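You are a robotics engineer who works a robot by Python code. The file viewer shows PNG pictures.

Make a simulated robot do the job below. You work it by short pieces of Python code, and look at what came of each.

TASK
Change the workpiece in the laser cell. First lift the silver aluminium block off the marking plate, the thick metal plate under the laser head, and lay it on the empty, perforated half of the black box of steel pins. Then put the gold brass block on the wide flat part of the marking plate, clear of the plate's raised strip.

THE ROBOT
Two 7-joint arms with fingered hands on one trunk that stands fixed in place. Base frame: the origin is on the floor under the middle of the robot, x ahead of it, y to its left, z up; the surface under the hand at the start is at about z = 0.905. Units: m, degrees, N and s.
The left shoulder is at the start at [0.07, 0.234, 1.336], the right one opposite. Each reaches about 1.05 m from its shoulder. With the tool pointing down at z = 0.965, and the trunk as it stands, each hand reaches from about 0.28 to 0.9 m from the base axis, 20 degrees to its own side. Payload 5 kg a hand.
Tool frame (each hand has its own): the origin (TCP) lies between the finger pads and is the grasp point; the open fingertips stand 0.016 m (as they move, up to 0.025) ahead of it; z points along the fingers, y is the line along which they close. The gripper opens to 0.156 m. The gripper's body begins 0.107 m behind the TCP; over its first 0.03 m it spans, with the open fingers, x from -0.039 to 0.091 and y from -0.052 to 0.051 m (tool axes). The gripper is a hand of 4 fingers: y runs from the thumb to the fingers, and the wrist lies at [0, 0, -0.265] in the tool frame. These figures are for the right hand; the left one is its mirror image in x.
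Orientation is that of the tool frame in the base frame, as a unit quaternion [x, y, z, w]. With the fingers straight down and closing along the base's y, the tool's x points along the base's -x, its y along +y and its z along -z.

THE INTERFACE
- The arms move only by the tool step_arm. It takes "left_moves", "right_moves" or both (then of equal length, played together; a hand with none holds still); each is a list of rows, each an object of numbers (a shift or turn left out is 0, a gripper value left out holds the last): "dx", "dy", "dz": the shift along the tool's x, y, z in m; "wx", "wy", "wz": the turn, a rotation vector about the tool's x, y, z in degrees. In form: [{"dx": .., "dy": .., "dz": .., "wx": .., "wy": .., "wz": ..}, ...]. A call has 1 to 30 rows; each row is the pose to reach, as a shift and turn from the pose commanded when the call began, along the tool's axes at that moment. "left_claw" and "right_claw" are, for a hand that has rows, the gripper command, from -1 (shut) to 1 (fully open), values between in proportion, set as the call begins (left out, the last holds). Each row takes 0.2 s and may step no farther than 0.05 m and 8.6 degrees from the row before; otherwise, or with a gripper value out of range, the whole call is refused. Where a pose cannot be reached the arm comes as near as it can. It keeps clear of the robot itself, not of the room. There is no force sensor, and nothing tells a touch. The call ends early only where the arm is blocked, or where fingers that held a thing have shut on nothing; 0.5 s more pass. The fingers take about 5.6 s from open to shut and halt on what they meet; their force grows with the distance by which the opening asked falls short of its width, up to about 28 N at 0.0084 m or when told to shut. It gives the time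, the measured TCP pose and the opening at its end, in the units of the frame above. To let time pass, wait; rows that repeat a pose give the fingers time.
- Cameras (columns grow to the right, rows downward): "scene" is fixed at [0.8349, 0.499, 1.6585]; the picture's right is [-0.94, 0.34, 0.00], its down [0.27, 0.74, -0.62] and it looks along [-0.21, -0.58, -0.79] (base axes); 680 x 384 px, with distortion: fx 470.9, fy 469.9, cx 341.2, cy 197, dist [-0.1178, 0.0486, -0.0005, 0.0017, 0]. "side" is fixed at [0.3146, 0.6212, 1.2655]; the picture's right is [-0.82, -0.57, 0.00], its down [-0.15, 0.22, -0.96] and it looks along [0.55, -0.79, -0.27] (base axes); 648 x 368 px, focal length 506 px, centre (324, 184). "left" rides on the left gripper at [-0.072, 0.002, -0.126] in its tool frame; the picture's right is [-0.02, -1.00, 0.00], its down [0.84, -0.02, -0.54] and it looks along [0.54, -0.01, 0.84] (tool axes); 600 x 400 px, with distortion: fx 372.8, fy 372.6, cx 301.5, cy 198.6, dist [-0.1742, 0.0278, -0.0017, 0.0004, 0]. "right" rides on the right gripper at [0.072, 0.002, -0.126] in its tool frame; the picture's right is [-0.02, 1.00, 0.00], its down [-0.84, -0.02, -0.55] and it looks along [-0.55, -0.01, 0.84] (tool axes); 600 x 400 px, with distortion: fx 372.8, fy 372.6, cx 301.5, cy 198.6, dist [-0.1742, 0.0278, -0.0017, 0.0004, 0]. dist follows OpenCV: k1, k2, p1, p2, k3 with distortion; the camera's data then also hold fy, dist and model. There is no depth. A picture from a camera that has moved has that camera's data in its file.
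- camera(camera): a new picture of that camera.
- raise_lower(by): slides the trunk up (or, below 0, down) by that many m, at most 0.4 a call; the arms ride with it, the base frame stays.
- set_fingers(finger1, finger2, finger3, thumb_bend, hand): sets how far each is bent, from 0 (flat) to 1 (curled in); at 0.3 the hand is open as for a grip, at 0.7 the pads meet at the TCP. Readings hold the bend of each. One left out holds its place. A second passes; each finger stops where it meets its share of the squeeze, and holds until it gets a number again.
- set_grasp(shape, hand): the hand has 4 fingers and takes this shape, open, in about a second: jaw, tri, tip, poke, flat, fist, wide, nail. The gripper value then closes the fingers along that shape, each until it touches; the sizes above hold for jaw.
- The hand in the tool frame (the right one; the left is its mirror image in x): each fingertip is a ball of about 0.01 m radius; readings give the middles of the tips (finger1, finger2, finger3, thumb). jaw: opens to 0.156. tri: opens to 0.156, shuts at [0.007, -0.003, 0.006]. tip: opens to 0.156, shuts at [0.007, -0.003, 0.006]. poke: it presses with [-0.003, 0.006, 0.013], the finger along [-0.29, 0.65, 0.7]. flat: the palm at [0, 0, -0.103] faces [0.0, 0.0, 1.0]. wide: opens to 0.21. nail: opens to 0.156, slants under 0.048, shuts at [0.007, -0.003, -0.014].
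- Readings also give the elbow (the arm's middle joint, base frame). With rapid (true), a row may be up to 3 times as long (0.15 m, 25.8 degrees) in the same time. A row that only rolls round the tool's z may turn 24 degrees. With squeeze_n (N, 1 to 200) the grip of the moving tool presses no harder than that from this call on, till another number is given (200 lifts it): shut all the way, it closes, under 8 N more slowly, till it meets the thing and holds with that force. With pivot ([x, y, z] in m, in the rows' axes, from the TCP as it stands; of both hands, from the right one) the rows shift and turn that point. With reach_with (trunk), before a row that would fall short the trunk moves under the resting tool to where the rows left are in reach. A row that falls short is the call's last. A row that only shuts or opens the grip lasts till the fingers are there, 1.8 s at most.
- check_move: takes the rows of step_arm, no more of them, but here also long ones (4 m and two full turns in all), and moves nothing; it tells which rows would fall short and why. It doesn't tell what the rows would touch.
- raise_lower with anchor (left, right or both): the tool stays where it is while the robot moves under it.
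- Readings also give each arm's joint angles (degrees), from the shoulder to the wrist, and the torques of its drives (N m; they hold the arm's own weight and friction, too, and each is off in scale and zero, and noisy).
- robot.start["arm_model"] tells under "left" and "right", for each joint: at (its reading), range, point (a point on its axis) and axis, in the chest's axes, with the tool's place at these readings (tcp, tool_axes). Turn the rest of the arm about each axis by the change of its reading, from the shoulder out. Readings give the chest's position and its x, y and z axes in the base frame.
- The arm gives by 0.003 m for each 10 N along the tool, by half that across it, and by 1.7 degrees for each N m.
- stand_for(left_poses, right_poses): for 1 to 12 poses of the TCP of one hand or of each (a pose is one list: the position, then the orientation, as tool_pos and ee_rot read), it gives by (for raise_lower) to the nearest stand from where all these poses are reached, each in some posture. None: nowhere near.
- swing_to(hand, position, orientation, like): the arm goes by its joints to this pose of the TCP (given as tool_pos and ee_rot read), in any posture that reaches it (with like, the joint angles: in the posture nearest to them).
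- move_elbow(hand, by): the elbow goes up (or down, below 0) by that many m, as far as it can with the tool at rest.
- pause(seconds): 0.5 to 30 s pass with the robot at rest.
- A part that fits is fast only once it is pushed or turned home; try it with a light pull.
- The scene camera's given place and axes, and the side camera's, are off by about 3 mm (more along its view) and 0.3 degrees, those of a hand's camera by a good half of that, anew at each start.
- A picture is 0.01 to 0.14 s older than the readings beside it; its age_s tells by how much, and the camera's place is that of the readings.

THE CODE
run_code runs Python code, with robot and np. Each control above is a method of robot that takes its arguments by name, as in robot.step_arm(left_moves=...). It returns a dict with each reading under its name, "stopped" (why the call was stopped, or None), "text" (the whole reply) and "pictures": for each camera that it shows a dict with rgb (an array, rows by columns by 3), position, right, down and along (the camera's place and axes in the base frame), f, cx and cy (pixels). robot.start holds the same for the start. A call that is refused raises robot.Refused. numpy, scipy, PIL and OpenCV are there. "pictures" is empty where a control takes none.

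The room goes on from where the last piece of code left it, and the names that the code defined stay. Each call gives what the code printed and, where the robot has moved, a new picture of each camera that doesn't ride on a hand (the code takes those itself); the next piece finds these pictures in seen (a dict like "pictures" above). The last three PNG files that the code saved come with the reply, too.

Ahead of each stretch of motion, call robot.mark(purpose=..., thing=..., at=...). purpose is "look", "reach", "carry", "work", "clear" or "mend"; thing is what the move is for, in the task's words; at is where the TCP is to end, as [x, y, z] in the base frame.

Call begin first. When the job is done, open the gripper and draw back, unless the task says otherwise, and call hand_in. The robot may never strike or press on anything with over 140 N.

Request:
begin()

```text
The code runs in /workdir/runs/start0.
clock: 0.0
left_tool_pos: [0.4987, 0.195, 1.1807]
left_ee_rot: [0.0, 1.0, 0.0, 0.0]
left_width: 0.1561
left_shape: jaw
left_bend: [0.3, 0.3, 0.3, 0.3]
left_fingertips: [[-0.0213, 0.088, 0.0053], [0.022, 0.0881, 0.0058], [0.0217, -0.0879, 0.0054], [-0.0219, -0.0879, 0.0054]]
left_joint angles: [-26.5, 131.3, 30.8, 113.4, -56.9, 74.3, -50.7]
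left_joint torques: [18.71, 7.12, 11.0, -6.87, 1.21, 0.14, -0.17]
left_elbow: [0.2042, 0.4865, 1.5418]
right_tool_pos: [0.4885, -0.2201, 1.1137]
right_ee_rot: [0.001, 1.0, 0.001, 0.0]
right_width: 0.1559
right_shape: jaw
right_bend: [0.3, 0.3, 0.3, 0.3]
right_fingertips: [[0.0225, 0.087, 0.0066], [-0.0222, 0.0872, 0.0052], [-0.0216, -0.0876, 0.0058], [0.0217, -0.0868, 0.0064]]
right_joint angles: [-30.6, 125.9, 27.7, 116.9, -65.3, 70.1, 130.6]
right_joint torques: [24.1, 8.15, 15.49, -4.39, 1.52, 0.0, 0.05]
right_elbow: [0.2064, -0.5137, 1.5101]
trunk travel left (down, up): [-0.722, 0.218]
chest position: [-0.0004, 0.0, 1.3353]
chest axes: [[1.0, -0.0002, -0.0001], [0.0002, 1.0, 0.0], [0.0001, 0.0, 1.0]]
at 0 s; pictures: scene, side
```

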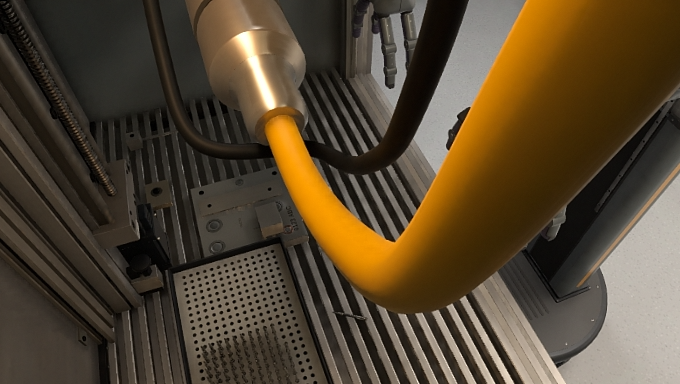

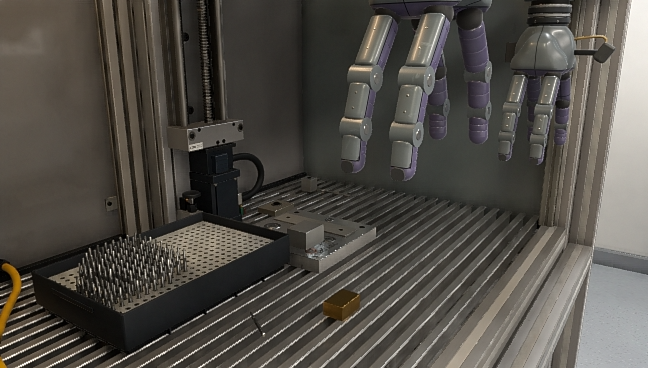

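```python
import cv2, json
from PIL import Image
print(robot.start.keys())
P0={}
for c in ['scene','side','left','right']:
    r=robot.camera(camera=c)
    p=r['pictures'][c]; P0[c]=p
    print(c,{k:v for k,v in p.items() if k!='rgb'})
def save(p,name,box=None,s=2,gain=1.0):
    im=p['rgb'] if isinstance(p,dict) else p
    if box: im=im[box[1]:box[3],box[0]:box[2]]
    im=cv2.resize(im,None,fx=s,fy=s,interpolation=cv2.INTER_CUBIC)
    if gain!=1: im=(255*(im/255.)**(1/gain)).astype(np.uint8)
    Image.fromarray(im).save(name)
save(P0['left'],'l.png',gain=1.3);save(P0['right'],'r.png',gain=1.3);save(P0['side'],'s.png',gain=1.3)
print(robot.start['arm_model'])
```

```text
dict_keys(['stopped', 'text', 'clock', 'left_tool_pos', 'left_ee_rot', 'left_width', 'left_shape', 'left_bend', 'left_fingertips', 'left_joint angles', 'left_joint torques', 'left_elbow', 'right_tool_pos', 'right_ee_rot', 'right_width', 'right_shape', 'right_bend', 'right_fingertips', 'right_joint angles', 'right_joint torques', 'right_elbow', 'trunk travel left (down, up)', 'chest position', 'chest axes', 'pictures', 'arm_model'])
scene {'position': array([0.8349, 0.499 , 1.6585]), 'right': array([-0.9394,  0.3428,  0.    ]), 'down': array([ 0.2693,  0.738 , -0.6188]), 'along': array([-0.2121, -0.5813, -0.7856]), 'f': 470.9, 'cx': 341.2, 'cy': 197.0, 'fy': 469.9, 'dist': array([-0.1178,  0.0486, -0.0005,  0.0017,  0.    ]), 'model': 'radial', 'age_s': 0.057}
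side {'position': array([0.3146, 0.6212, 1.2655]), 'right': array([-0.8246, -0.5657,  0.    ]), 'down': array([-0.1511,  0.2202, -0.9637]), 'along': array([ 0.5452, -0.7946, -0.2671]), 'f': 505.5, 'cx': 324.0, 'cy': 184.0, 'age_s': 0.097}
left {'position': array([0.5705, 0.1964, 1.3048]), 'right': array([ 2.340e-02, -9.997e-01, -3.000e-04]), 'down': array([-0.8389, -0.0198,  0.5439]), 'along': array([-0.5438, -0.0125, -0.8391]), 'f': 372.8, 'cx': 301.5, 'cy': 198.6, 'fy': 372.6, 'dist': array([-0.1742,  0.0278, -0.0017,  0.0004,  0.    ]), 'model': 'radial', 'age_s': 0.013}
right {'position': array([ 0.4152, -0.2181,  1.2398]), 'right': array([ 2.470e-02,  9.997e-01, -2.000e-04]), 'down': array([ 0.8378, -0.0206,  0.5454]), 'along': array([ 0.5453, -0.0137, -0.8381]), 'f': 372.8, 'cx': 301.5, 'cy': 198.6, 'fy': 372.6, 'dist': array([-0.1742,  0.0278, -0.0017,  0.0004,  0.    ]), 'model': 'radial', 'age_s': 0.033}
{'left': {'at': [-26.48, 131.32, 30.78, 113.4, -56.86, 74.28, -50.75], 'range': [[-66.0, 170.0], [-23.0, 147.0], [-147.0, 147.0], [2.0, 144.0], [-164.0, 164.0], [-115.0, 115.0], [-172.0, 172.0]], 'point': [[0.0698, 0.157, 0.0001], [0.0698, 0.2336, 0.0001], [0.1008, 0.3128, 0.0624], [0.2041, 0.4865, 0.2065], [0.3261, 0.4224, 0.1872], [0.4977, 0.195, 0.1095], [0.4977, 0.195, 0.0545]], 'axis': [[0.0, -1.0, 0.0], [0.8951, 0.0, -0.4458], [-0.2943, -0.7511, -0.591], [0.1705, 0.5672, -0.8057], [-0.7461, 0.6084, 0.2704], [0.6321, 0.7749, 0.0007], [-0.0008, -0.0002, 1.0]], 'slides': [False, False, False, False, False, False, False], 'tcp': [0.4979, 0.195, -0.1552], 'tool_axes': [[-1.0, -0.0008, -0.0008], [-0.0008, 1.0, 0.0002], [0.0008, 0.0002, -1.0]]}, 'right': {'at': [-30.55, 125.86, 27.73, 116.94, -65.34, 70.08, 130.57], 'range': [[-66.0, 170.0], [-23.0, 147.0], [-147.0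, 147.0], [2.0, 144.0], [-164.0, 164.0], [-115.0, 115.0], [-172.0, 172.0]], 'point': [[0.0698, -0.157, 0.0001], [0.0698, -0.2336, 0.0001], [0.1012, -0.319, 0.0533], [0.2057, -0.5094, 0.1733], [0.3254, -0.4466, 0.1402], [0.487, -0.2196, 0.0424], [0.4871, -0.2196, -0.0126]], 'axis': [[0.0, -1.0, 0.0], [-0.8612, 0.0, 0.5082], [0.2977, -0.8105, 0.5045], [-0.0362, 0.5185, 0.8543], [0.7156, 0.6102, -0.34], [-0.6491, 0.7607, -0.0008], [0.0011, -0.0002, -1.0]], 'slides': [False, False, False, False, False, False, False], 'tcp': [0.4873, -0.2197, -0.2222], 'tool_axes': [[-1.0, 0.0016, -0.0011], [0.0016, 1.0, -0.0002], [0.0011, -0.0002, -1.0]]}}
at 0 s; pictures: l.png, r.png, s.png
```

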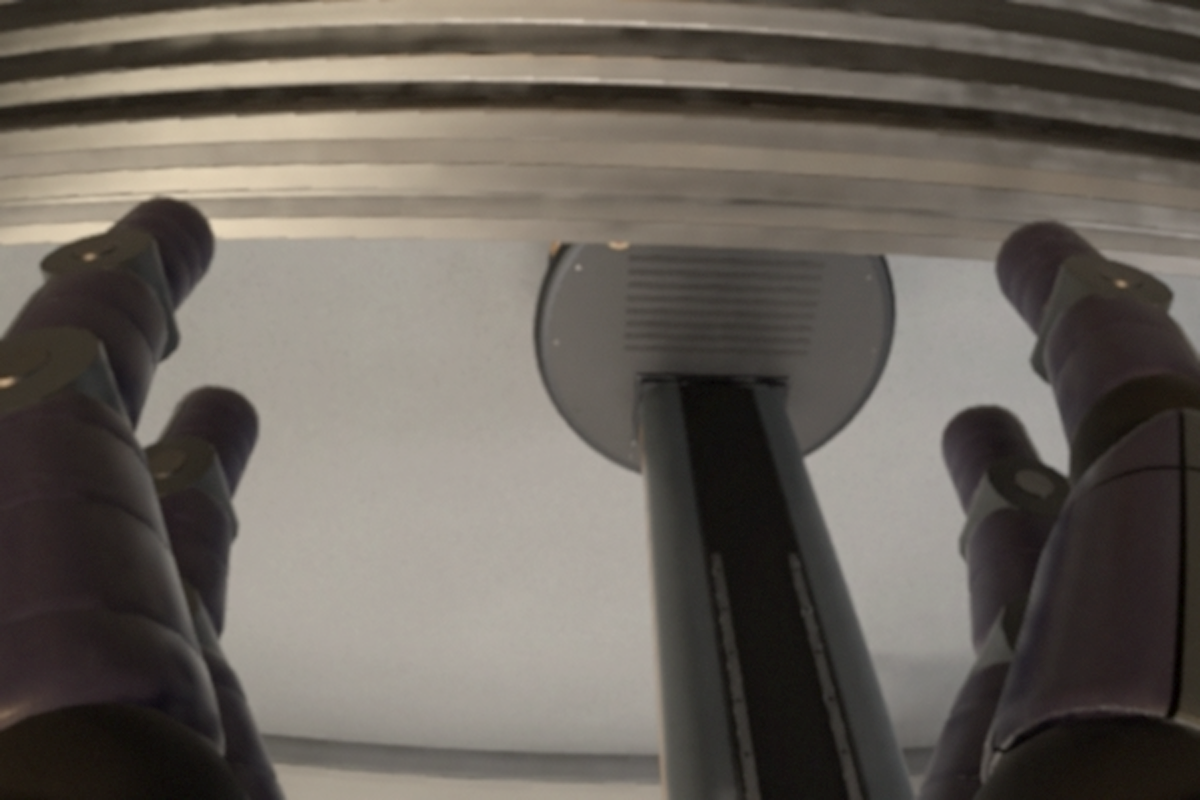

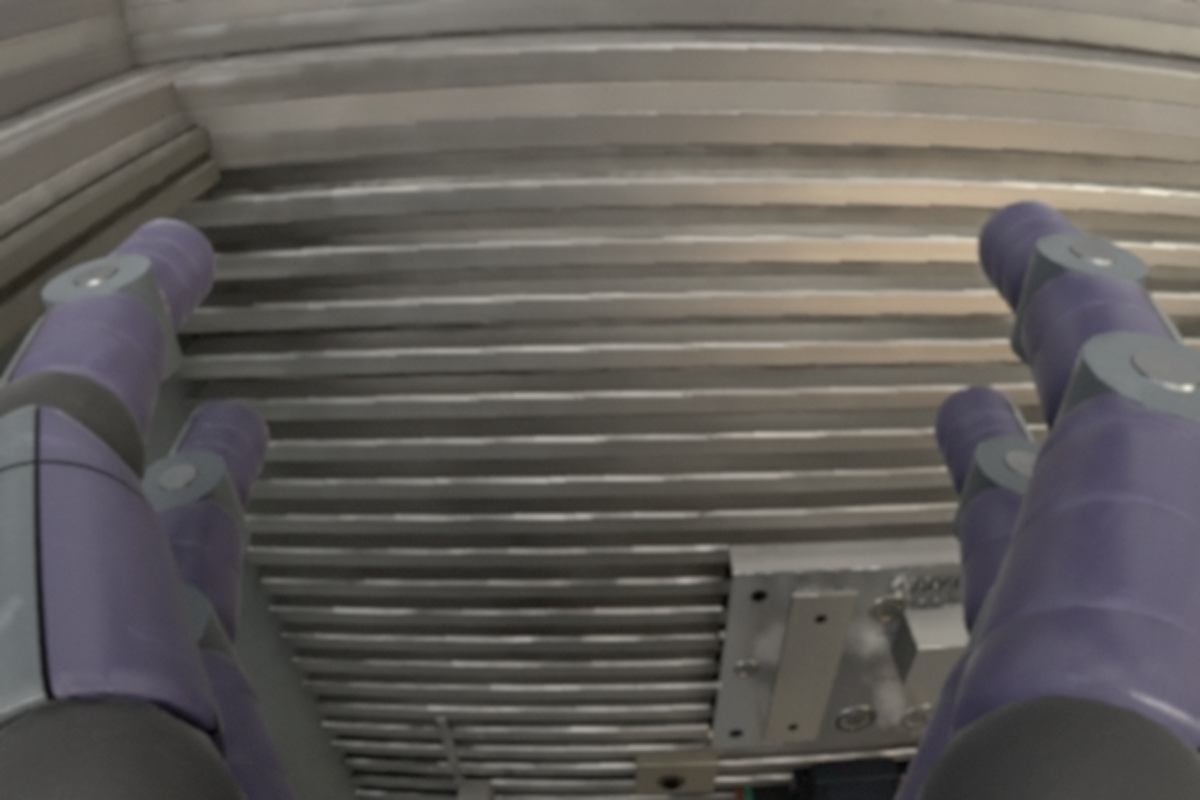

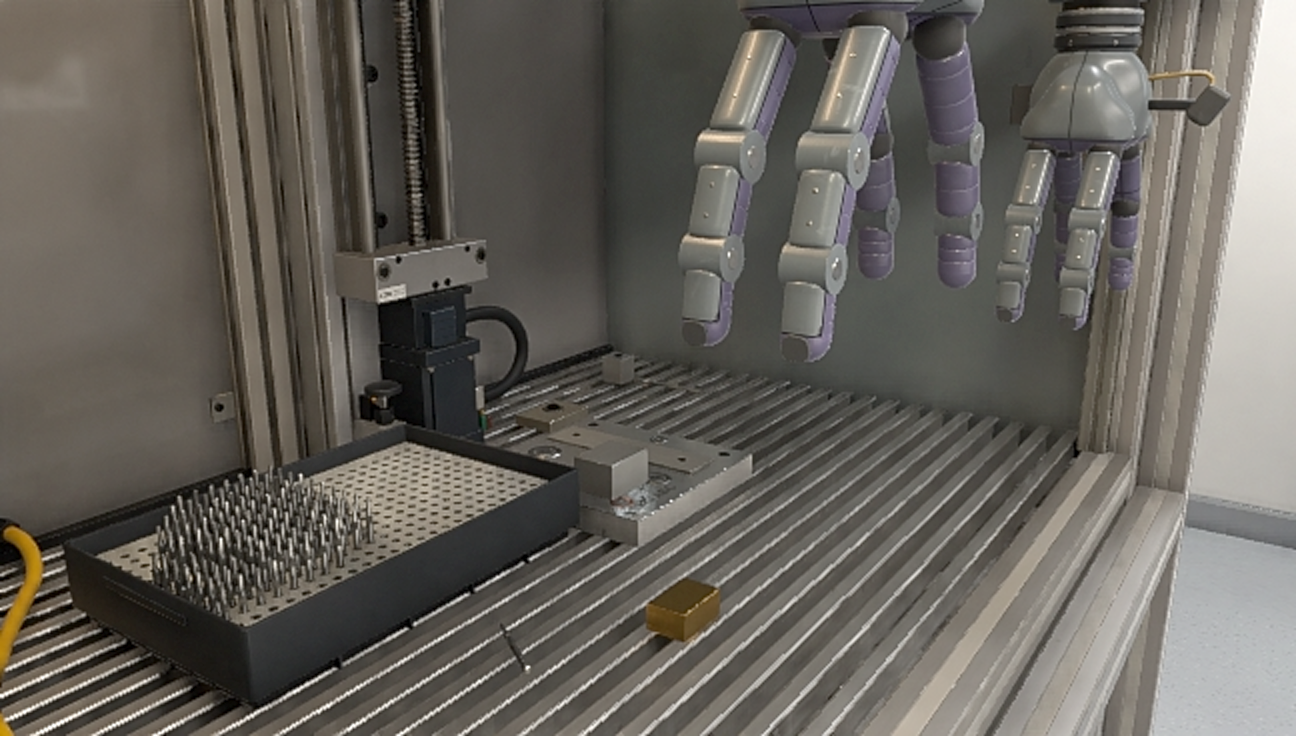

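```python
save(P0['scene'],'a.png',s=2,gain=1.5)
save(P0['scene'],'b.png',box=(160,150,340,300),s=7,gain=1.5)
save(P0['side'],'c.png',box=(230,180,400,330),s=7,gain=1.3)
```

```text
at 0 s; pictures: a.png, b.png, c.png
```

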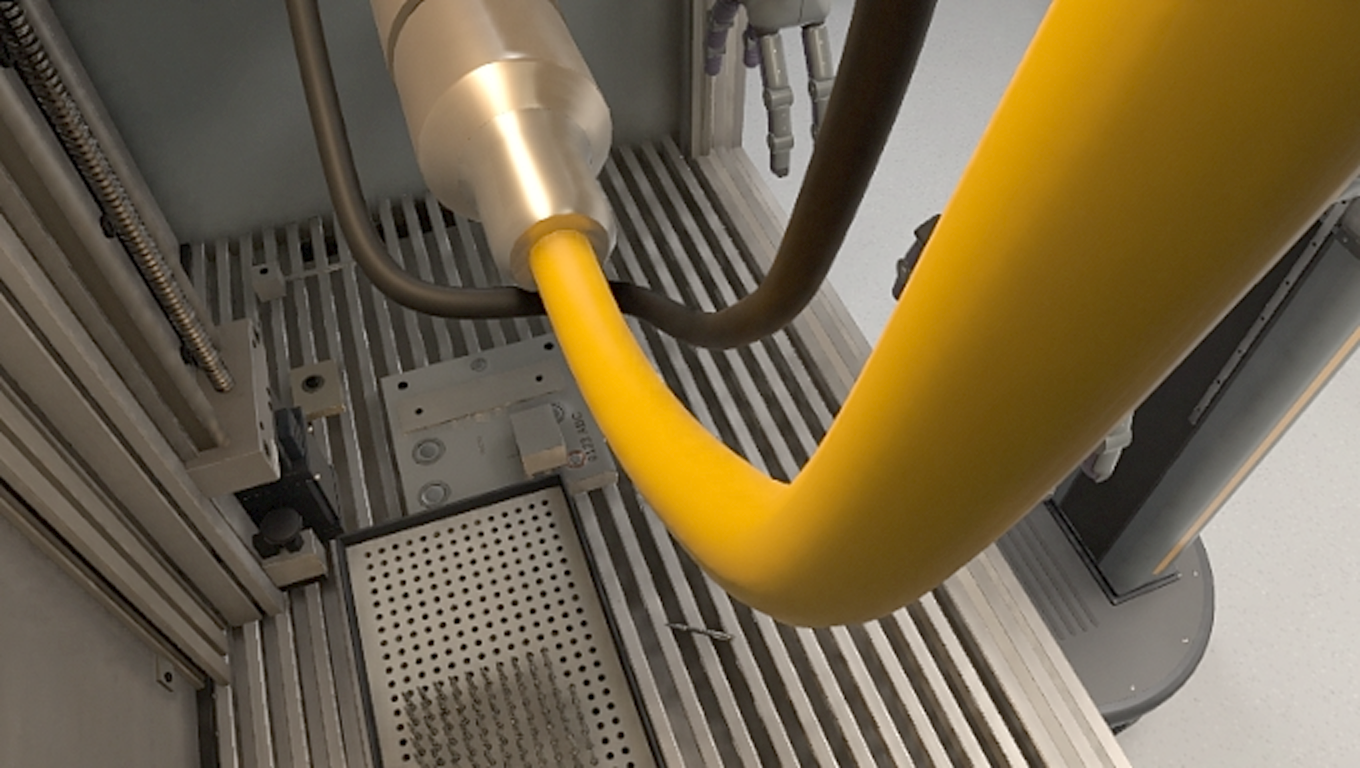

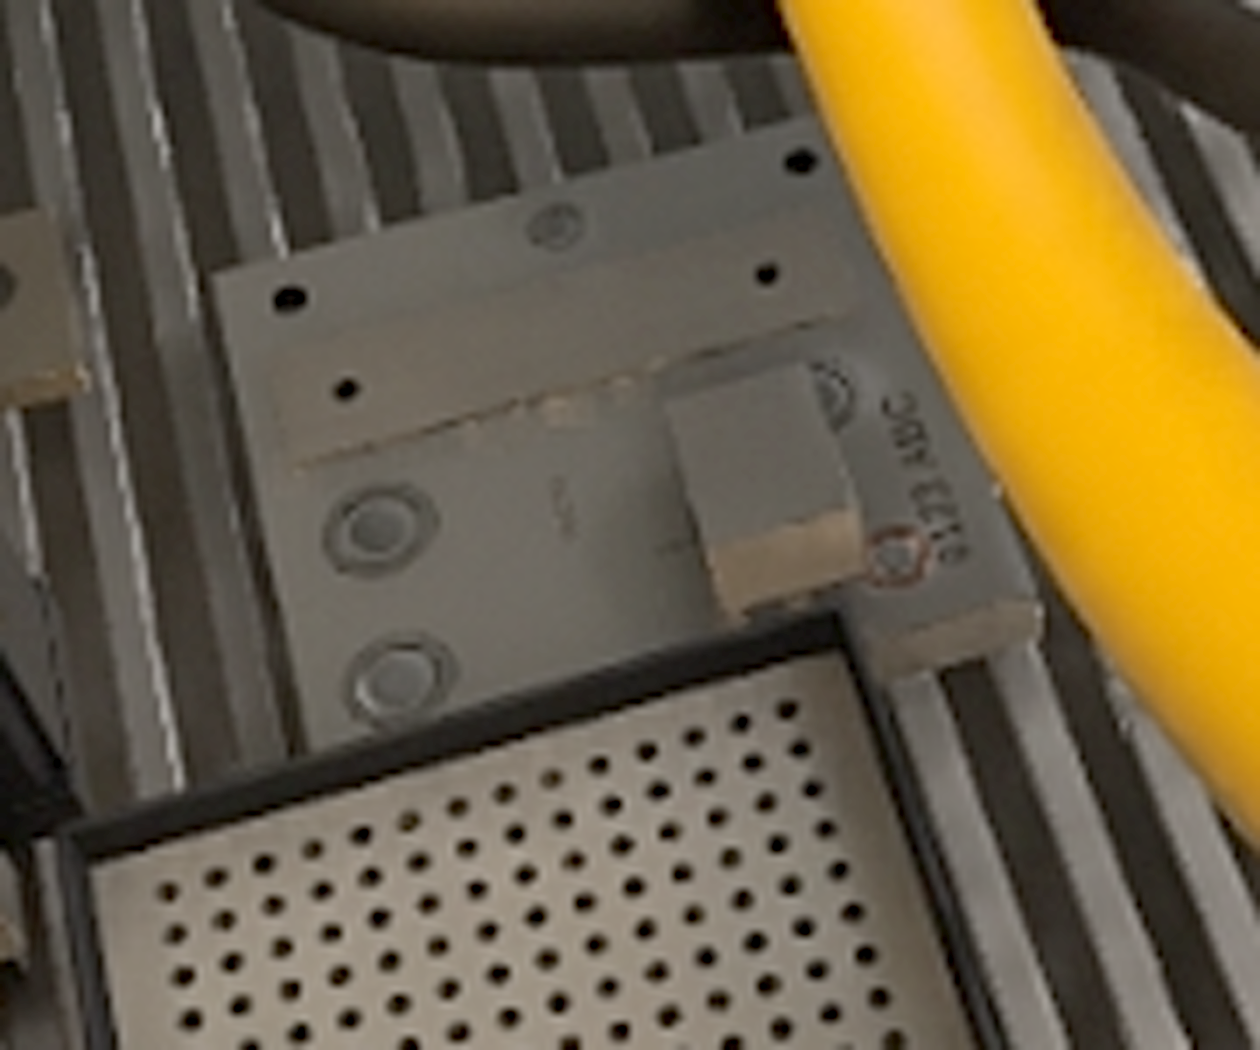

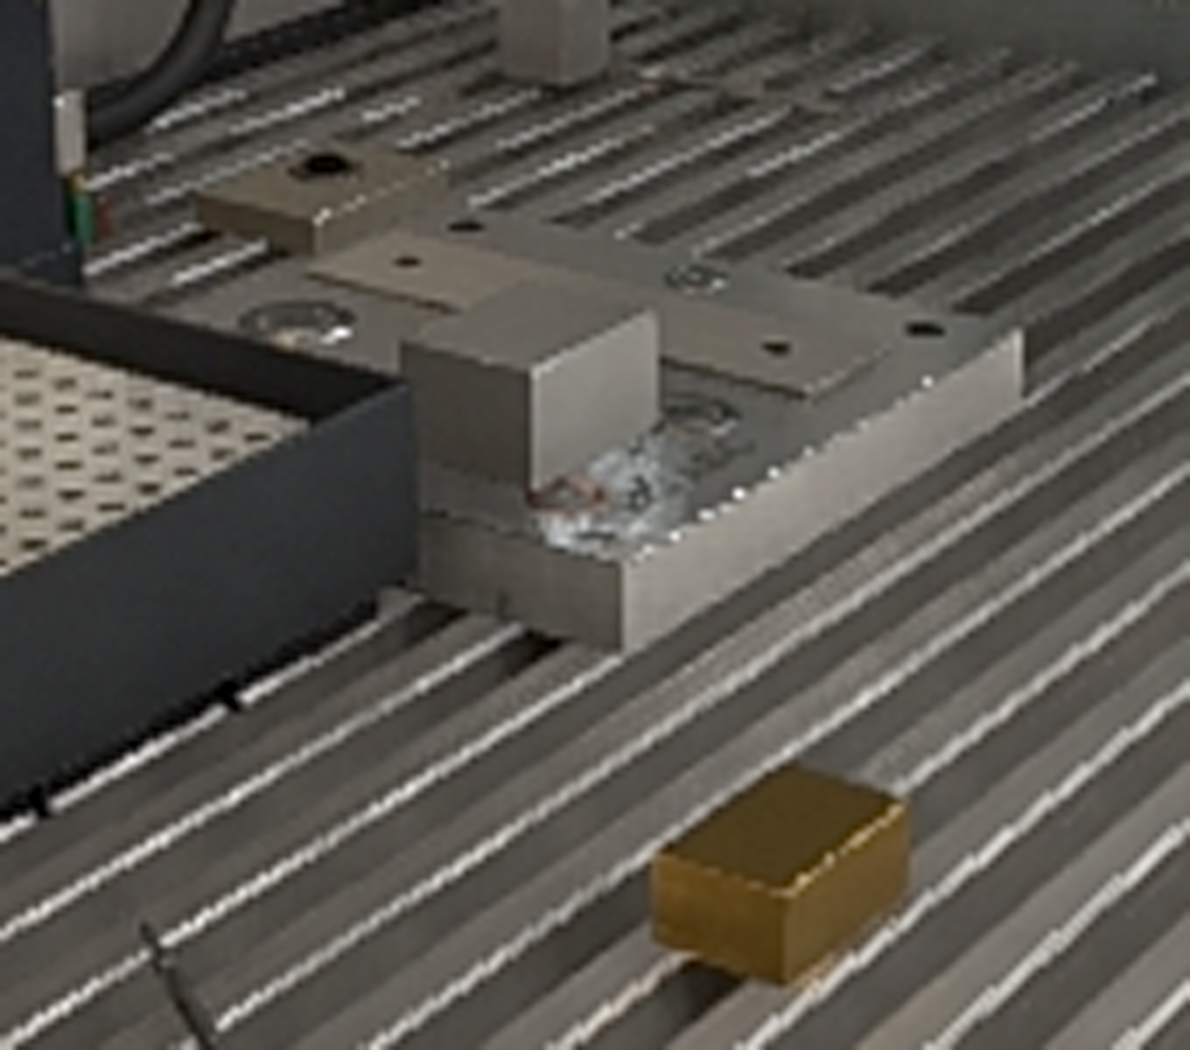

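```python
from scipy.spatial.transform import Rotation as Rot
from scipy.optimize import least_squares
np.set_printoptions(precision=4,suppress=True,linewidth=160)
def KD(p):
    K=np.array([[p['f'],0,p['cx']],[0,p.get('fy',p['f']),p['cy']],[0,0,1.]]);D=np.array(p.get('dist',np.zeros(5)),float);return K,D
def ray(p,uv):
    K,D=KD(p)
    n=cv2.undistortPointsIter(np.array([[uv]],float),K,D,None,None,(3,100,1e-9))[0,0]
    d=n[0]*p['right']+n[1]*p['down']+p['along'];return np.array(p['position']),d/np.linalg.norm(d)
def proj(p,X):
    K,D=KD(p);X=np.atleast_2d(X)-p['position']
    C=np.stack([X@p['right'],X@p['down'],X@p['along']],1)
    return cv2.projectPoints(C,np.zeros(3),np.zeros(3),K,D)[0][:,0]
def onz(p,uv,z):
    o,d=ray(p,uv);return o+d*(z-o[2])/d[2]
def tri(*obs):
    A=np.zeros((3,3));b=np.zeros(3);R=[]
    for p,uv in obs:
        o,d=ray(p,uv);M=np.eye(3)-np.outer(d,d);A+=M;b+=M@o;R.append((M,o))
    X=np.linalg.solve(A,b);return X,[round(float(np.linalg.norm(M@(X-o))),4) for M,o in R]
sc=lambda u,v:(P0['scene'],(160+u/7,150+v/7))
sd=lambda u,v:(P0['side'],(230+u/7,180+v/7))
sc2=lambda u,v:(P0['scene'],(u/2,v/2))
sd2=lambda u,v:(P0['side'],(u/2,v/2))
rt=lambda u,v:(P0['right'],(u/2,v/2))
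print('hole near',tri(sc(800,161),sd(925,329),rt(759,596)),tri(sc(800,161),sd(925,329)))
print('hole far',tri(sc(290,298),sd(466,226),rt(736,734)),tri(sc(290,298),sd(466,226)))
print('strip hole near',tri(sc(767,274),sd(777,348),rt(821,619)))
print('strip hole far',tri(sc(346,389),sd(406,262),rt(793,727)))
print('plate corner top',tri(sc(1037,600),sd(622,563)))
print('plate corner bot',tri(sc(1037,640),sd(622,650)))
print('Al top -x+y',tri(sc(857,510),sd(531,372)))
print('Al top +x+y',tri(sc(710,550),sd(402,342)))
print('Al top -x-y',tri(sc(803,362),sd(655,311),rt(918,651)))
print('Al top +x-y',tri(sc(664,400),sd(528,283)))
print('Al bot -x+y',tri(sc(862,570),sd(531,490)))
print('box rim corner',tri(sc(840,606),sd(408,380)))
print('box rim corner far',tri(sc(58,830),sd2(405,424)))
print('box floor far',tri(sc(90,865),sd2(406,442)))
for n,uv in dict(b1=(785,985),b2=(652,940),b3=(908,880)).items(): print(n,onz(*sd(*uv),0.905))
for z in (0.925,0.93):
  for n,uv in dict(t1=(783,893),t2=(652,853),t3=(906,802),t4=(785,765)).items(): print(n,onz(*sd(*uv),z))
```

```text
hole near (array([ 0.7484, -0.1344,  0.9439]), [0.0007, 0.0006, 0.0009]) (array([ 0.748 , -0.1339,  0.9438]), [0.0003, 0.0003])
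hole far (array([ 0.8978, -0.1344,  0.9436]), [0.0011, 0.0012, 0.0007]) (array([ 0.8972, -0.1333,  0.9441]), [0.001, 0.001])
strip hole near (array([ 0.7685, -0.0945,  0.9467]), [0.0009, 0.0006, 0.001])
strip hole far (array([ 0.8882, -0.0947,  0.9461]), [0.001, 0.0011, 0.0007])
plate corner top (array([0.7286, 0.0329, 0.9434]), [0.0007, 0.0007])
plate corner bot (array([0.7295, 0.0313, 0.9218]), [0.0004, 0.0004])
Al top -x+y (array([0.7683, 0.0113, 0.9732]), [0.0, 0.0])
Al top +x+y (array([0.8068, 0.0099, 0.9721]), [0.0002, 0.0002])
Al top -x-y (array([ 0.7698, -0.0408,  0.9729]), [0.0013, 0.0008, 0.0019])
Al top +x-y (array([ 0.8067, -0.0402,  0.9723]), [0.0005, 0.0005])
Al bot -x+y (array([0.7696, 0.0094, 0.9434]), [0.0004, 0.0004])
box rim corner (array([0.7806, 0.0411, 0.978 ]), [0.0001, 0.0001])
box rim corner far (array([0.9755, 0.0397, 0.9774]), [0.0003, 0.0003])
box floor far (array([0.9726, 0.042 , 0.9619]), [0.0006, 0.0006])
b1 [0.6389 0.1052 0.905 ]
b2 [0.6696 0.1059 0.905 ]
b3 [0.64   0.0567 0.905 ]
t1 [0.6392 0.1059 0.925 ]
t2 [0.6687 0.1073 0.925 ]
t3 [0.6383 0.0611 0.925 ]
t4 [0.667  0.0615 0.925 ]
t1 [0.6344 0.1135 0.93  ]
t2 [0.6635 0.1148 0.93  ]
t3 [0.6336 0.0693 0.93  ]
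t4 [0.6618 0.0697 0.93  ]
at 0 s; pictures: none, as the robot has not moved
```

```python
def boxpts(cx,cy,z0,lx,ly,h,yaw):
    R=Rot.from_euler('z',yaw,degrees=True).as_matrix()
    return {(i,j,k):np.array([cx,cy,z0])+R@np.array([i*lx/2,j*ly/2,k*h]) for i in(-1,1) for j in(-1,1) for k in(0,1)}
obsB=[((-1,1,0),sd(785,985)),((1,1,0),sd(652,940)),((-1,-1,0),sd(908,880)),((-1,1,1),sd(783,893)),((1,1,1),sd(652,853)),((-1,-1,1),sd(906,802)),((1,-1,1),sd(785,765))]
def f(v):
    B=boxpts(v[0],v[1],0.9225,*v[2:]);return np.concatenate([proj(p,B[k])[0]-uv for k,(p,uv) in obsB])
s=least_squares(f,[.64,.1,.03,.045,.02,0]);print('brass',s.x,np.abs(s.fun).max())
print('loose pin',tri(sc2(668,624),sd2(502,624)),tri(sc2(732,638),sd2(528,670)))
print('bearing',tri(sc2(262,452),sd2(377,257)),tri(sc2(250,319),sd2(487,240)))
print('knob',tri(sc2(281,524),sd2(382,386)))
print('box near corner',onz(*sd2(247,628),0.978),onz(*sd2(250,705),0.9225),onz(*sd2(66,541),0.978))
print('pins first row base',onz(*sc2(548,672),0.962),onz(*sc2(405,708),0.962),'top',onz(*sc2(545,652),0.99),onz(*sc2(403,690),0.99))
print('side pins',onz(*sd2(371,543),0.962),onz(*sd2(226,618),0.962))
print('pillar',tri(sc2(694,158),sd2(1080,452)))
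for n,uv in dict(conn=(565,245),blk1=(440,302),blk2=(720,330),top=(450,0),yel=(820,560)).items():
    o,d=ray(*sc2(*uv));print(n,d,[o+d*t for t in(.15,.3,.4)])
def Rtool(yaw,lean=0,roll=0):
    # start orientation, leaned about the closing axis (fingers forward), rolled about the third axis, then turned about vertical
    return Rot.from_euler('z',yaw,degrees=True)*Rot.from_euler('x',roll,degrees=True)*Rot.from_euler('y',-lean,degrees=True)*Rot.from_quat([0,1,0,0])
for nm,p,R in [('al0',[.788,-.015,.965],Rtool(-90)),('al10',[.788,-.015,.965],Rtool(-90,10)),('box',[.85,.11,.985],Rtool(0,10)),('box',[.87,.11,.985],Rtool(0,10)),('box',[.86,.11,.985],Rtool(-20,10)),('plate',[.80,-.02,.96],Rtool(-90,5,5))]:
    print(nm,R.as_matrix()[:,2],robot.stand_for(left_poses=[list(p)+list(R.as_quat())])['text'])
```

```text
brass [0.6382 0.1076 0.0286 0.0449 0.0177 0.0811] 0.6170526576547104
loose pin (array([0.7324, 0.1825, 0.9244]), [0.0001, 0.0001]) (array([0.6858, 0.2108, 0.921 ]), [0.0003, 0.0003])
bearing (array([0.9859, 0.0511, 1.1266]), [0.0017, 0.0017]) (array([ 0.9863, -0.085 ,  1.1251]), [0.0008, 0.0008])
knob (array([1.0125, 0.0306, 1.0044]), [0.0007, 0.0007])
box near corner [0.7799 0.3344 0.978 ] [0.7923 0.3306 0.9225] [0.9761 0.3342 0.978 ]
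pins first row base [0.8383 0.2052 0.962 ] [0.9493 0.1972 0.962 ] top [0.836 0.201 0.99 ] [0.9436 0.1953 0.99  ]
side pins [0.8357 0.2005 0.962 ] [0.8263 0.3185 0.962 ]
pillar (array([ 0.4937, -0.3959,  0.9199]), [0.0015, 0.0015])
conn [-0.1345 -0.727  -0.6733] [array([0.8147, 0.3899, 1.5575]), array([0.7945, 0.2809, 1.4565]), array([0.7811, 0.2082, 1.3892])]
blk1 [ 0.0053 -0.7161 -0.6979] [array([0.8357, 0.3916, 1.5538]), array([0.8365, 0.2842, 1.4491]), array([0.837 , 0.2125, 1.3793])]
blk2 [-0.2671 -0.616  -0.7411] [array([0.7948, 0.4066, 1.5473]), array([0.7548, 0.3142, 1.4362]), array([0.7281, 0.2526, 1.3621])]
top [-0.08   -0.8821 -0.4643] [array([0.8229, 0.3667, 1.5889]), array([0.8109, 0.2344, 1.5192]), array([0.8029, 0.1462, 1.4728])]
yel [-0.2945 -0.3896 -0.8726] [array([0.7907, 0.4406, 1.5276]), array([0.7466, 0.3821, 1.3967]), array([0.7171, 0.3432, 1.3094])]
al0 [ 0.  0. -1.] by: None
al10 [ 0.     -0.1736 -0.9848] by: -0.1
box [ 0.1736  0.     -0.9848] by: -0.1
box [ 0.1736  0.     -0.9848] by: None
box [ 0.1632 -0.0594 -0.9848] by: None
plate [ 0.0868 -0.0872 -0.9924] by: -0.1
at 0 s; pictures: scene, side
```

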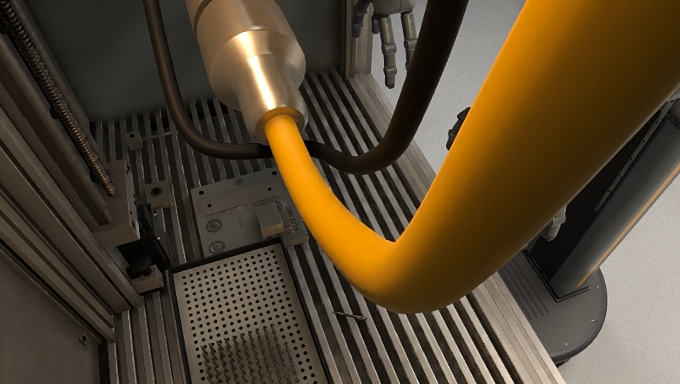

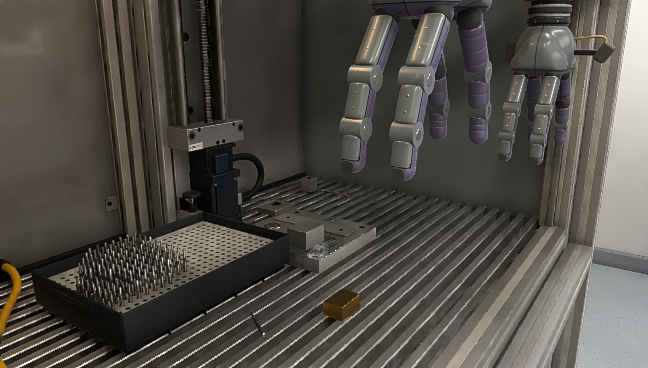

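```python
def show(r):
    print('stopped:',r['stopped'])
    for k in ['clock','left_tool_pos','left_ee_rot','left_width','left_bend','left_fingertips','left_joint angles','left_joint torques','left_elbow','right_tool_pos','chest position']:
        print(' ',k,np.array(r[k]).tolist() if k in r else None)
def Rt(yaw,tx=0,ty=0):
    # turned about vertical by yaw, then fingers leaned to +x by tx and to -y by ty
    return Rot.from_rotvec([-ty,-tx,0],degrees=True)*Rot.from_euler('z',yaw,degrees=True)*Rot.from_quat([0,1,0,0])
robot.mark(purpose='reach',thing='silver aluminium block',at=[0.788,-0.015,0.975])
r=robot.raise_lower(by=-0.1);show(r)
cmd=[np.array(r['left_tool_pos']),Rot.from_quat(r['left_ee_rot'])]
def rows(poses):
    out=[]
    for p,R in poses:
        d=cmd[1].inv().apply(np.array(p)-cmd[0]);w=(cmd[1].inv()*R).as_rotvec(degrees=True)
        out.append(dict(dx=float(d[0]),dy=float(d[1]),dz=float(d[2]),wx=float(w[0]),wy=float(w[1]),wz=float(w[2])))
    return out
for yaw in(-90,90):
    R=Rt(yaw,11)
    print(yaw,robot.check_move(left_moves=rows([([.775,-.015,1.03],R),([.786,-.015,.975],R),([.786,-.015,1.03],R),([.848,.115,1.03],R),([.848,.115,.994],R),([.83,.115,1.04],R),([.638,.108,1.0],Rt(yaw,6)),([.638,.108,.948],Rt(yaw,6)),([.79,-.02,1.0],Rt(yaw,6)),([.79,-.02,.97],Rt(yaw,6))]))['text'])
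```

```text
stopped: None
  clock 1.8
  left_tool_pos [0.4973, 0.1959, 1.0812]
  left_ee_rot [0.0, 1.0, 0.0, 0.001]
  left_width 0.1561
  left_bend [0.3, 0.3, 0.3, 0.3]
  left_fingertips [[-0.0213, 0.088, 0.0053], [0.022, 0.0881, 0.0058], [0.0217, -0.0879, 0.0054], [-0.0219, -0.0879, 0.0054]]
  left_joint angles [-26.5, 131.3, 30.8, 113.4, -56.9, 74.3, -50.8]
  left_joint torques [18.21, 7.91, 10.82, -6.58, 1.12, 0.06, -0.1]
  left_elbow [0.2009, 0.4884, 1.4447]
  right_tool_pos [0.4869, -0.2195, 1.0143]
  chest position [-0.0008, 0.001, 1.2372]
-90 left hand would fall short: row 1, 2, 3, 4, 5, 6, 7, 9, 10 (row 1: joint 1, 2 at its end (1 is at the shoulder); short by 0.158 m and 40.0 degrees; another posture of the arm reaches the last pose; with reach_with the robot looks for a place from which the rows are in reach)
left fingertips at the last pose, as now bent (base frame): [[0.879, -0.043, 0.972], [0.879, 0.001, 0.972], [0.704, 0.001, 0.954], [0.704, -0.043, 0.954]]
90 left hand would fall short: row 1, 2, 3, 4, 5, 6, 7, 9, 10 (row 1: joint 1, 2 at its end (1 is at the shoulder); short by 0.14 m and 36.0 degrees; another posture of the arm reaches the last pose; with reach_with the robot looks for a place from which the rows are in reach)
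left fingertips at the last pose, as now bent (base frame): [[0.704, 0.001, 0.954], [0.704, -0.043, 0.954], [0.879, -0.043, 0.972], [0.879, 0.001, 0.972]]
at 2 s; pictures: scene, side
```

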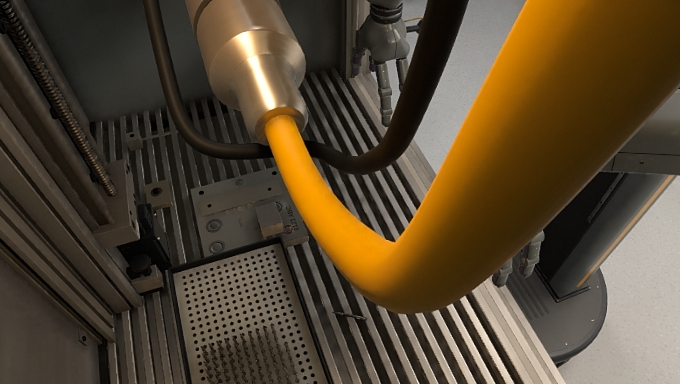

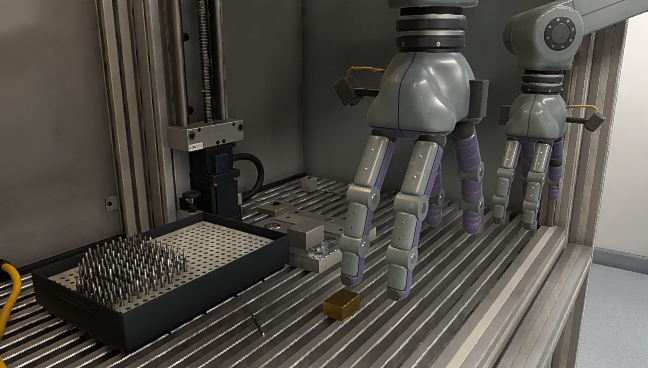

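```python
AM=robot.start['arm_model']
def fk(q,hand='left',chest=None):
    m=AM[hand];chest=np.array(r['chest position']) if chest is None else chest
    R=np.eye(3);t=np.zeros(3);pts=[]
    for i in range(7):
        p=np.array(m['point'][i]);a=np.array(m['axis'][i]);a/=np.linalg.norm(a)
        pts.append(R@p+t+chest)
        Ri=Rot.from_rotvec(a*np.radians(q[i]-m['at'][i])).as_matrix()
        t=R@(p-Ri@p)+t;R=R@Ri
    return R@np.array(m['tcp'])+t+chest,Rot.from_matrix(R@np.array(m['tool_axes']).T),np.array(pts)
def ik(p,R,q0,hand='left',j3=None):
    lo,hi=np.array(AM[hand]['range']).T
    def f(q):
        P,Q,_=fk(q,hand)
        e=np.r_[(P-p)*1000,(Q*R.inv()).as_rotvec(degrees=True)*3,(q-q0)*0.002]
        return np.r_[e,0 if j3 is None else (q[2]-j3)*.3]
    s=least_squares(f,np.clip(q0,lo+1,hi-1),bounds=(lo,hi));return s.x,np.abs(s.fun[:6]).max()
q0=np.array(r['left_joint angles']);print(fk(q0)[0],fk(q0)[2][3])
np.set_printoptions(precision=3)
rng=np.random.default_rng(0)
for yaw in(-90,90):
  print('yaw',yaw)
  for j3 in(-110,-90,-70,-50,-30,0):
    q,e=ik(np.array([.70,.04,1.06]),Rt(yaw,11),np.array([70,20,j3,60,-60,70,0. if yaw>0 else -140]),j3=j3)
    print(j3,q.round(0),round(e,2),'elbow',fk(q)[2][3])
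    if j3 in(-90,-50) and e<1:
        for s_ in np.linspace(0,1,9):
            P,Q,pts=fk(q0+(q-q0)*s_);print('     ',P,Q.as_matrix()[:,2],'wr',pts[5],'el',pts[3])
```

```text
[0.4971 0.1961 1.0819] [0.2033 0.4876 1.4436]
yaw -90
-110 [ 112.   27. -110.   76.  -77.   78. -134.] 0.0 elbow [0.378 0.364 1.349]
-90 [  98.   29.  -90.   76.  -92.   88. -133.] 0.0 elbow [0.39  0.374 1.284]
      [0.497 0.196 1.082] [ 0.001  0.001 -1.   ] wr [0.497 0.196 1.347] el [0.203 0.488 1.444]
      [0.535 0.312 1.115] [ 0.122 -0.076 -0.99 ] wr [0.503 0.333 1.377] el [0.133 0.539 1.403]
      [0.548 0.39  1.109] [ 0.197 -0.186 -0.962] wr [0.496 0.439 1.364] el [0.094 0.573 1.334]
      [0.565 0.408 1.073] [ 0.224 -0.315 -0.922] wr [0.505 0.492 1.317] el [0.096 0.586 1.256]
      [0.596 0.366 1.034] [ 0.198 -0.428 -0.882] wr [0.543 0.48  1.267] el [0.138 0.578 1.191]
      [0.633 0.28  1.013] [ 0.131 -0.48  -0.867] wr [0.598 0.407 1.242] el [0.207 0.549 1.157]
      [0.661 0.178 1.014] [ 0.066 -0.431 -0.9  ] wr [0.643 0.293 1.252] el [0.286 0.503 1.164]
      [0.679 0.091 1.03 ] [ 0.071 -0.265 -0.962] wr [0.661 0.161 1.284] el [0.352 0.443 1.21 ]
      [0.7  0.04 1.06] [ 0.191 -0.    -0.982] wr [0.65 0.04 1.32] el [0.39  0.374 1.284]
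-70 [  85.   27.  -70.   76. -107.   98. -134.] 0.0 elbow [0.396 0.365 1.218]
-50 [  72.   21.  -50.   77. -125.  108. -139.] 0.0 elbow [0.396 0.337 1.152]
      [0.497 0.196 1.082] [ 0.001  0.001 -1.   ] wr [0.497 0.196 1.347] el [0.203 0.488 1.444]
      [0.536 0.313 1.115] [ 0.127 -0.024 -0.992] wr [0.503 0.319 1.378] el [0.141 0.541 1.397]
      [0.548 0.401 1.111] [ 0.193 -0.07  -0.979] wr [0.497 0.42  1.37 ] el [0.104 0.575 1.325]
      [0.559 0.442 1.074] [ 0.212 -0.142 -0.967] wr [0.503 0.48  1.329] el [0.101 0.586 1.243]
      [0.584 0.427 1.026] [ 0.193 -0.221 -0.956] wr [0.533 0.485 1.279] el [0.133 0.574 1.167]
      [0.622 0.362 0.992] [ 0.149 -0.272 -0.951] wr [0.583 0.434 1.243] el [0.193 0.541 1.113]
      [0.662 0.263 0.986] [ 0.106 -0.261 -0.96 ] wr [0.634 0.332 1.24 ] el [0.268 0.487 1.092]
      [0.69  0.15  1.011] [ 0.105 -0.168 -0.98 ] wr [0.663 0.194 1.271] el [0.341 0.418 1.106]
      [0.7  0.04 1.06] [ 0.191 -0.    -0.982] wr [0.65 0.04 1.32] el [0.396 0.337 1.152]
-30 [  64.   15.  -37.   79. -138.  115. -145.] 0.29 elbow [0.39  0.305 1.109]
0 [  63.   14.  -36.   79. -139.  115. -145.] 1.53 elbow [0.389 0.304 1.105]
yaw 90
-110 [ 112.   27. -110.   76.  -77.   78.   46.] 0.0 elbow [0.378 0.364 1.349]
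-90 [ 98.  29. -90.  76. -92.  88.  47.] 0.0 elbow [0.39  0.374 1.284]
      [0.497 0.196 1.082] [ 0.001  0.001 -1.   ] wr [0.497 0.196 1.347] el [0.203 0.488 1.444]
      [0.535 0.312 1.115] [ 0.122 -0.076 -0.99 ] wr [0.503 0.333 1.377] el [0.133 0.539 1.403]
      [0.548 0.39  1.109] [ 0.197 -0.186 -0.962] wr [0.496 0.439 1.364] el [0.094 0.573 1.334]
      [0.565 0.408 1.073] [ 0.224 -0.315 -0.922] wr [0.505 0.492 1.317] el [0.096 0.586 1.256]
      [0.596 0.366 1.034] [ 0.198 -0.428 -0.882] wr [0.543 0.48  1.267] el [0.138 0.578 1.191]
      [0.633 0.28  1.013] [ 0.131 -0.48  -0.867] wr [0.598 0.407 1.242] el [0.207 0.549 1.157]
      [0.661 0.178 1.014] [ 0.066 -0.431 -0.9  ] wr [0.643 0.293 1.252] el [0.286 0.503 1.164]
      [0.679 0.091 1.03 ] [ 0.071 -0.265 -0.962] wr [0.661 0.161 1.284] el [0.352 0.443 1.21 ]
      [0.7  0.04 1.06] [ 0.191 -0.    -0.982] wr [0.649 0.04  1.32 ] el [0.39  0.374 1.284]
-70 [  85.   27.  -70.   76. -107.   98.   46.] 0.0 elbow [0.396 0.365 1.218]
-50 [  72.   21.  -50.   77. -125.  109.   41.] 0.0 elbow [0.396 0.337 1.152]
      [0.497 0.196 1.082] [ 0.001  0.001 -1.   ] wr [0.497 0.196 1.347] el [0.203 0.488 1.444]
      [0.536 0.313 1.115] [ 0.127 -0.024 -0.992] wr [0.503 0.319 1.378] el [0.141 0.541 1.397]
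      [0.548 0.401 1.111] [ 0.193 -0.07  -0.979] wr [0.497 0.42  1.37 ] el [0.104 0.575 1.325]
      [0.559 0.442 1.074] [ 0.212 -0.142 -0.967] wr [0.503 0.48  1.329] el [0.101 0.586 1.243]
      [0.584 0.427 1.026] [ 0.193 -0.221 -0.956] wr [0.533 0.485 1.279] el [0.133 0.574 1.167]
      [0.622 0.362 0.992] [ 0.149 -0.272 -0.951] wr [0.583 0.434 1.243] el [0.193 0.541 1.113]
      [0.662 0.263 0.986] [ 0.106 -0.261 -0.96 ] wr [0.634 0.332 1.24 ] el [0.268 0.487 1.092]
      [0.69  0.15  1.011] [ 0.105 -0.168 -0.98 ] wr [0.662 0.194 1.271] el [0.341 0.418 1.106]
      [0.7  0.04 1.06] [ 0.191 -0.    -0.982] wr [0.649 0.04  1.32 ] el [0.396 0.337 1.152]
-30 [  64.   15.  -37.   79. -138.  115.   35.] 0.3 elbow [0.39  0.305 1.109]
0 [  63.   14.  -36.   79. -139.  115.   35.] 1.53 elbow [0.389 0.304 1.105]
at 2 s; pictures: none, as the robot has not moved
```

```python
for tgt in ([.70,.04,1.06],[.64,.06,1.07],[.60,.06,1.08],[.56,.10,1.08]):
  for j3 in(-135,-120,-105,-90):
    tgt=np.array(tgt)
    q,e=ik(tgt,Rt(-90,11),np.array([100,30,j3,80,-70,70,-135.]),j3=j3)
    S=[fk(q0+(q-q0)*s_) for s_ in np.linspace(0,1,41)]
    Ps=np.array([s_[0] for s_ in S]);W=np.array([s_[2][5] for s_ in S])
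    u=(tgt-Ps[0]);L=np.linalg.norm(u);u/=L
    t=np.clip((Ps-Ps[0])@u,0,L);dev=np.linalg.norm(Ps-Ps[0]-t[:,None]*u,axis=1).max()
    print(tgt,j3,q.round(0),round(e,1),'dev %.3f minz %.3f'%(dev,Ps[:,2].min()),'wr ymax',W[W[:,1].argmax()],'wr zmax %.3f'%W[:,2].max(),'el',S[-1][2][3])
print(onz(P0['side'],(0,367),.922),onz(P0['scene'],(560,383),.922),onz(P0['scene'],(679,383),1.1))
```

```text
[0.7  0.04 1.06] -135 [ 128.   19. -135.   78.  -54.   65. -140.] 0.0 dev 0.173 minz 1.025 wr ymax [0.509 0.489 1.285] wr zmax 1.371 el [0.353 0.324 1.427]
[0.7  0.04 1.06] -120 [ 118.   24. -120.   76.  -68.   73. -135.] 0.0 dev 0.192 minz 1.029 wr ymax [0.51  0.493 1.291] wr zmax 1.374 el [0.369 0.353 1.381]
[0.7  0.04 1.06] -105 [ 108.   27. -105.   76.  -81.   81. -133.] 0.0 dev 0.209 minz 1.019 wr ymax [0.513 0.495 1.294] wr zmax 1.376 el [0.381 0.368 1.333]
[0.7  0.04 1.06] -90 [  98.   29.  -90.   76.  -92.   88. -133.] 0.0 dev 0.223 minz 1.011 wr ymax [0.517 0.495 1.296] wr zmax 1.378 el [0.39  0.374 1.284]
[0.64 0.06 1.07] -135 [ 134.   26. -135.   91.  -58.   64. -134.] 0.0 dev 0.154 minz 1.052 wr ymax [0.492 0.461 1.307] wr zmax 1.372 el [0.32  0.366 1.448]
[0.64 0.06 1.07] -120 [ 123.   32. -120.   90.  -70.   73. -130.] 0.0 dev 0.171 minz 1.058 wr ymax [0.493 0.464 1.313] wr zmax 1.374 el [0.34  0.397 1.395]
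[0.64 0.06 1.07] -105 [ 112.   36. -105.   90.  -81.   82. -128.] 0.0 dev 0.184 minz 1.049 wr ymax [0.495 0.463 1.315] wr zmax 1.376 el [0.355 0.413 1.343]
[0.64 0.06 1.07] -90 [ 100.   37.  -90.   90.  -91.   89. -127.] 0.0 dev 0.194 minz 1.038 wr ymax [0.498 0.461 1.314] wr zmax 1.376 el [0.366 0.418 1.29 ]
[0.6  0.06 1.08] -135 [ 138.   28. -135.   98.  -58.   64. -131.] 0.0 dev 0.144 minz 1.069 wr ymax [0.483 0.446 1.319] wr zmax 1.374 el [0.299 0.381 1.461]
[0.6  0.06 1.08] -120 [ 127.   35. -120.   97.  -70.   74. -126.] 0.0 dev 0.159 minz 1.074 wr ymax [0.483 0.447 1.324] wr zmax 1.376 el [0.323 0.413 1.406]
[0.6  0.06 1.08] -105 [ 114.   39. -105.   97.  -80.   82. -124.] 0.0 dev 0.169 minz 1.067 wr ymax [0.485 0.446 1.325] wr zmax 1.376 el [0.341 0.429 1.351]
[0.6  0.06 1.08] -90 [ 102.   40.  -90.   97.  -89.   91. -123.] 0.0 dev 0.178 minz 1.054 wr ymax [0.484 0.443 1.33 ] wr zmax 1.376 el [0.354 0.434 1.297]
[0.56 0.1  1.08] -135 [ 141.   38. -135.  108.  -63.   66. -129.] 0.0 dev 0.140 minz 1.074 wr ymax [0.467 0.43  1.332] wr zmax 1.374 el [0.269 0.432 1.451]
[0.56 0.1  1.08] -120 [ 129.   44. -120.  107.  -73.   76. -125.] 0.0 dev 0.153 minz 1.077 wr ymax [0.466 0.43  1.336] wr zmax 1.375 el [0.291 0.459 1.395]
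[0.56 0.1  1.08] -105 [ 116.   48. -105.  107.  -81.   84. -123.] 0.0 dev 0.161 minz 1.073 wr ymax [0.468 0.427 1.336] wr zmax 1.375 el [0.307 0.473 1.344]
[0.56 0.1  1.08] -90 [ 103.   49.  -90.  106.  -88.   91. -122.] 0.0 dev 0.166 minz 1.063 wr ymax [0.471 0.422 1.335] wr zmax 1.375 el [0.32  0.476 1.294]
[0.883 0.425 0.922] [0.442 0.42  0.922] [0.401 0.494 1.1  ]
at 2 s; pictures: none, as the robot has not moved
```

```python
np.set_printoptions(precision=4)
tgt=np.array([.60,.06,1.08]);RA=Rt(-90,11)
q,e=ik(tgt,RA,np.array([100,30,-110,80,-70,70,-135.]),j3=-110)
r=robot.swing_to(hand='left',position=tgt.tolist(),orientation=RA.as_quat().tolist(),like=q.tolist());show(r)
cmd=[tgt,RA]
def snap(c='left'): return robot.camera(camera=c)['pictures'][c]
L1=snap();save(L1,'l.png',gain=1.4);print({k:v for k,v in L1.items() if k!='rgb'})
```

```text
stopped: None
  clock 9.7
  left_tool_pos [0.5995, 0.06, 1.0797]
  left_ee_rot [0.704, 0.704, 0.066, 0.067]
  left_width 0.1561
  left_bend [0.3, 0.3, 0.3, 0.3]
  left_fingertips [[-0.0213, 0.088, 0.0053], [0.022, 0.0881, 0.0058], [0.0217, -0.0879, 0.0054], [-0.0219, -0.0879, 0.0054]]
  left_joint angles [116.1, 38.5, -107.0, 97.2, -79.0, 81.3, -123.9]
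  left_joint torques [26.17, -1.4, 13.61, -4.35, 0.98, 0.1, -0.13]
  left_elbow [0.3405, 0.4274, 1.3573]
  right_tool_pos [0.4886, -0.2205, 1.0136]
  chest position [-0.0003, 0.0008, 1.2374]
{'position': array([ 0.5777, -0.0128,  1.2026]), 'right': array([-0.982 , -0.0236, -0.1875]), 'down': array([-0.1214,  0.8393,  0.53  ]), 'along': array([ 0.1448,  0.5432, -0.827 ]), 'f': 372.8, 'cx': 301.5, 'cy': 198.6, 'fy': 372.6, 'dist': array([-0.1742,  0.0278, -0.0017,  0.0004,  0.    ]), 'model': 'radial', 'age_s': 0.016}
at 10 s; pictures: scene, side, l.png
```

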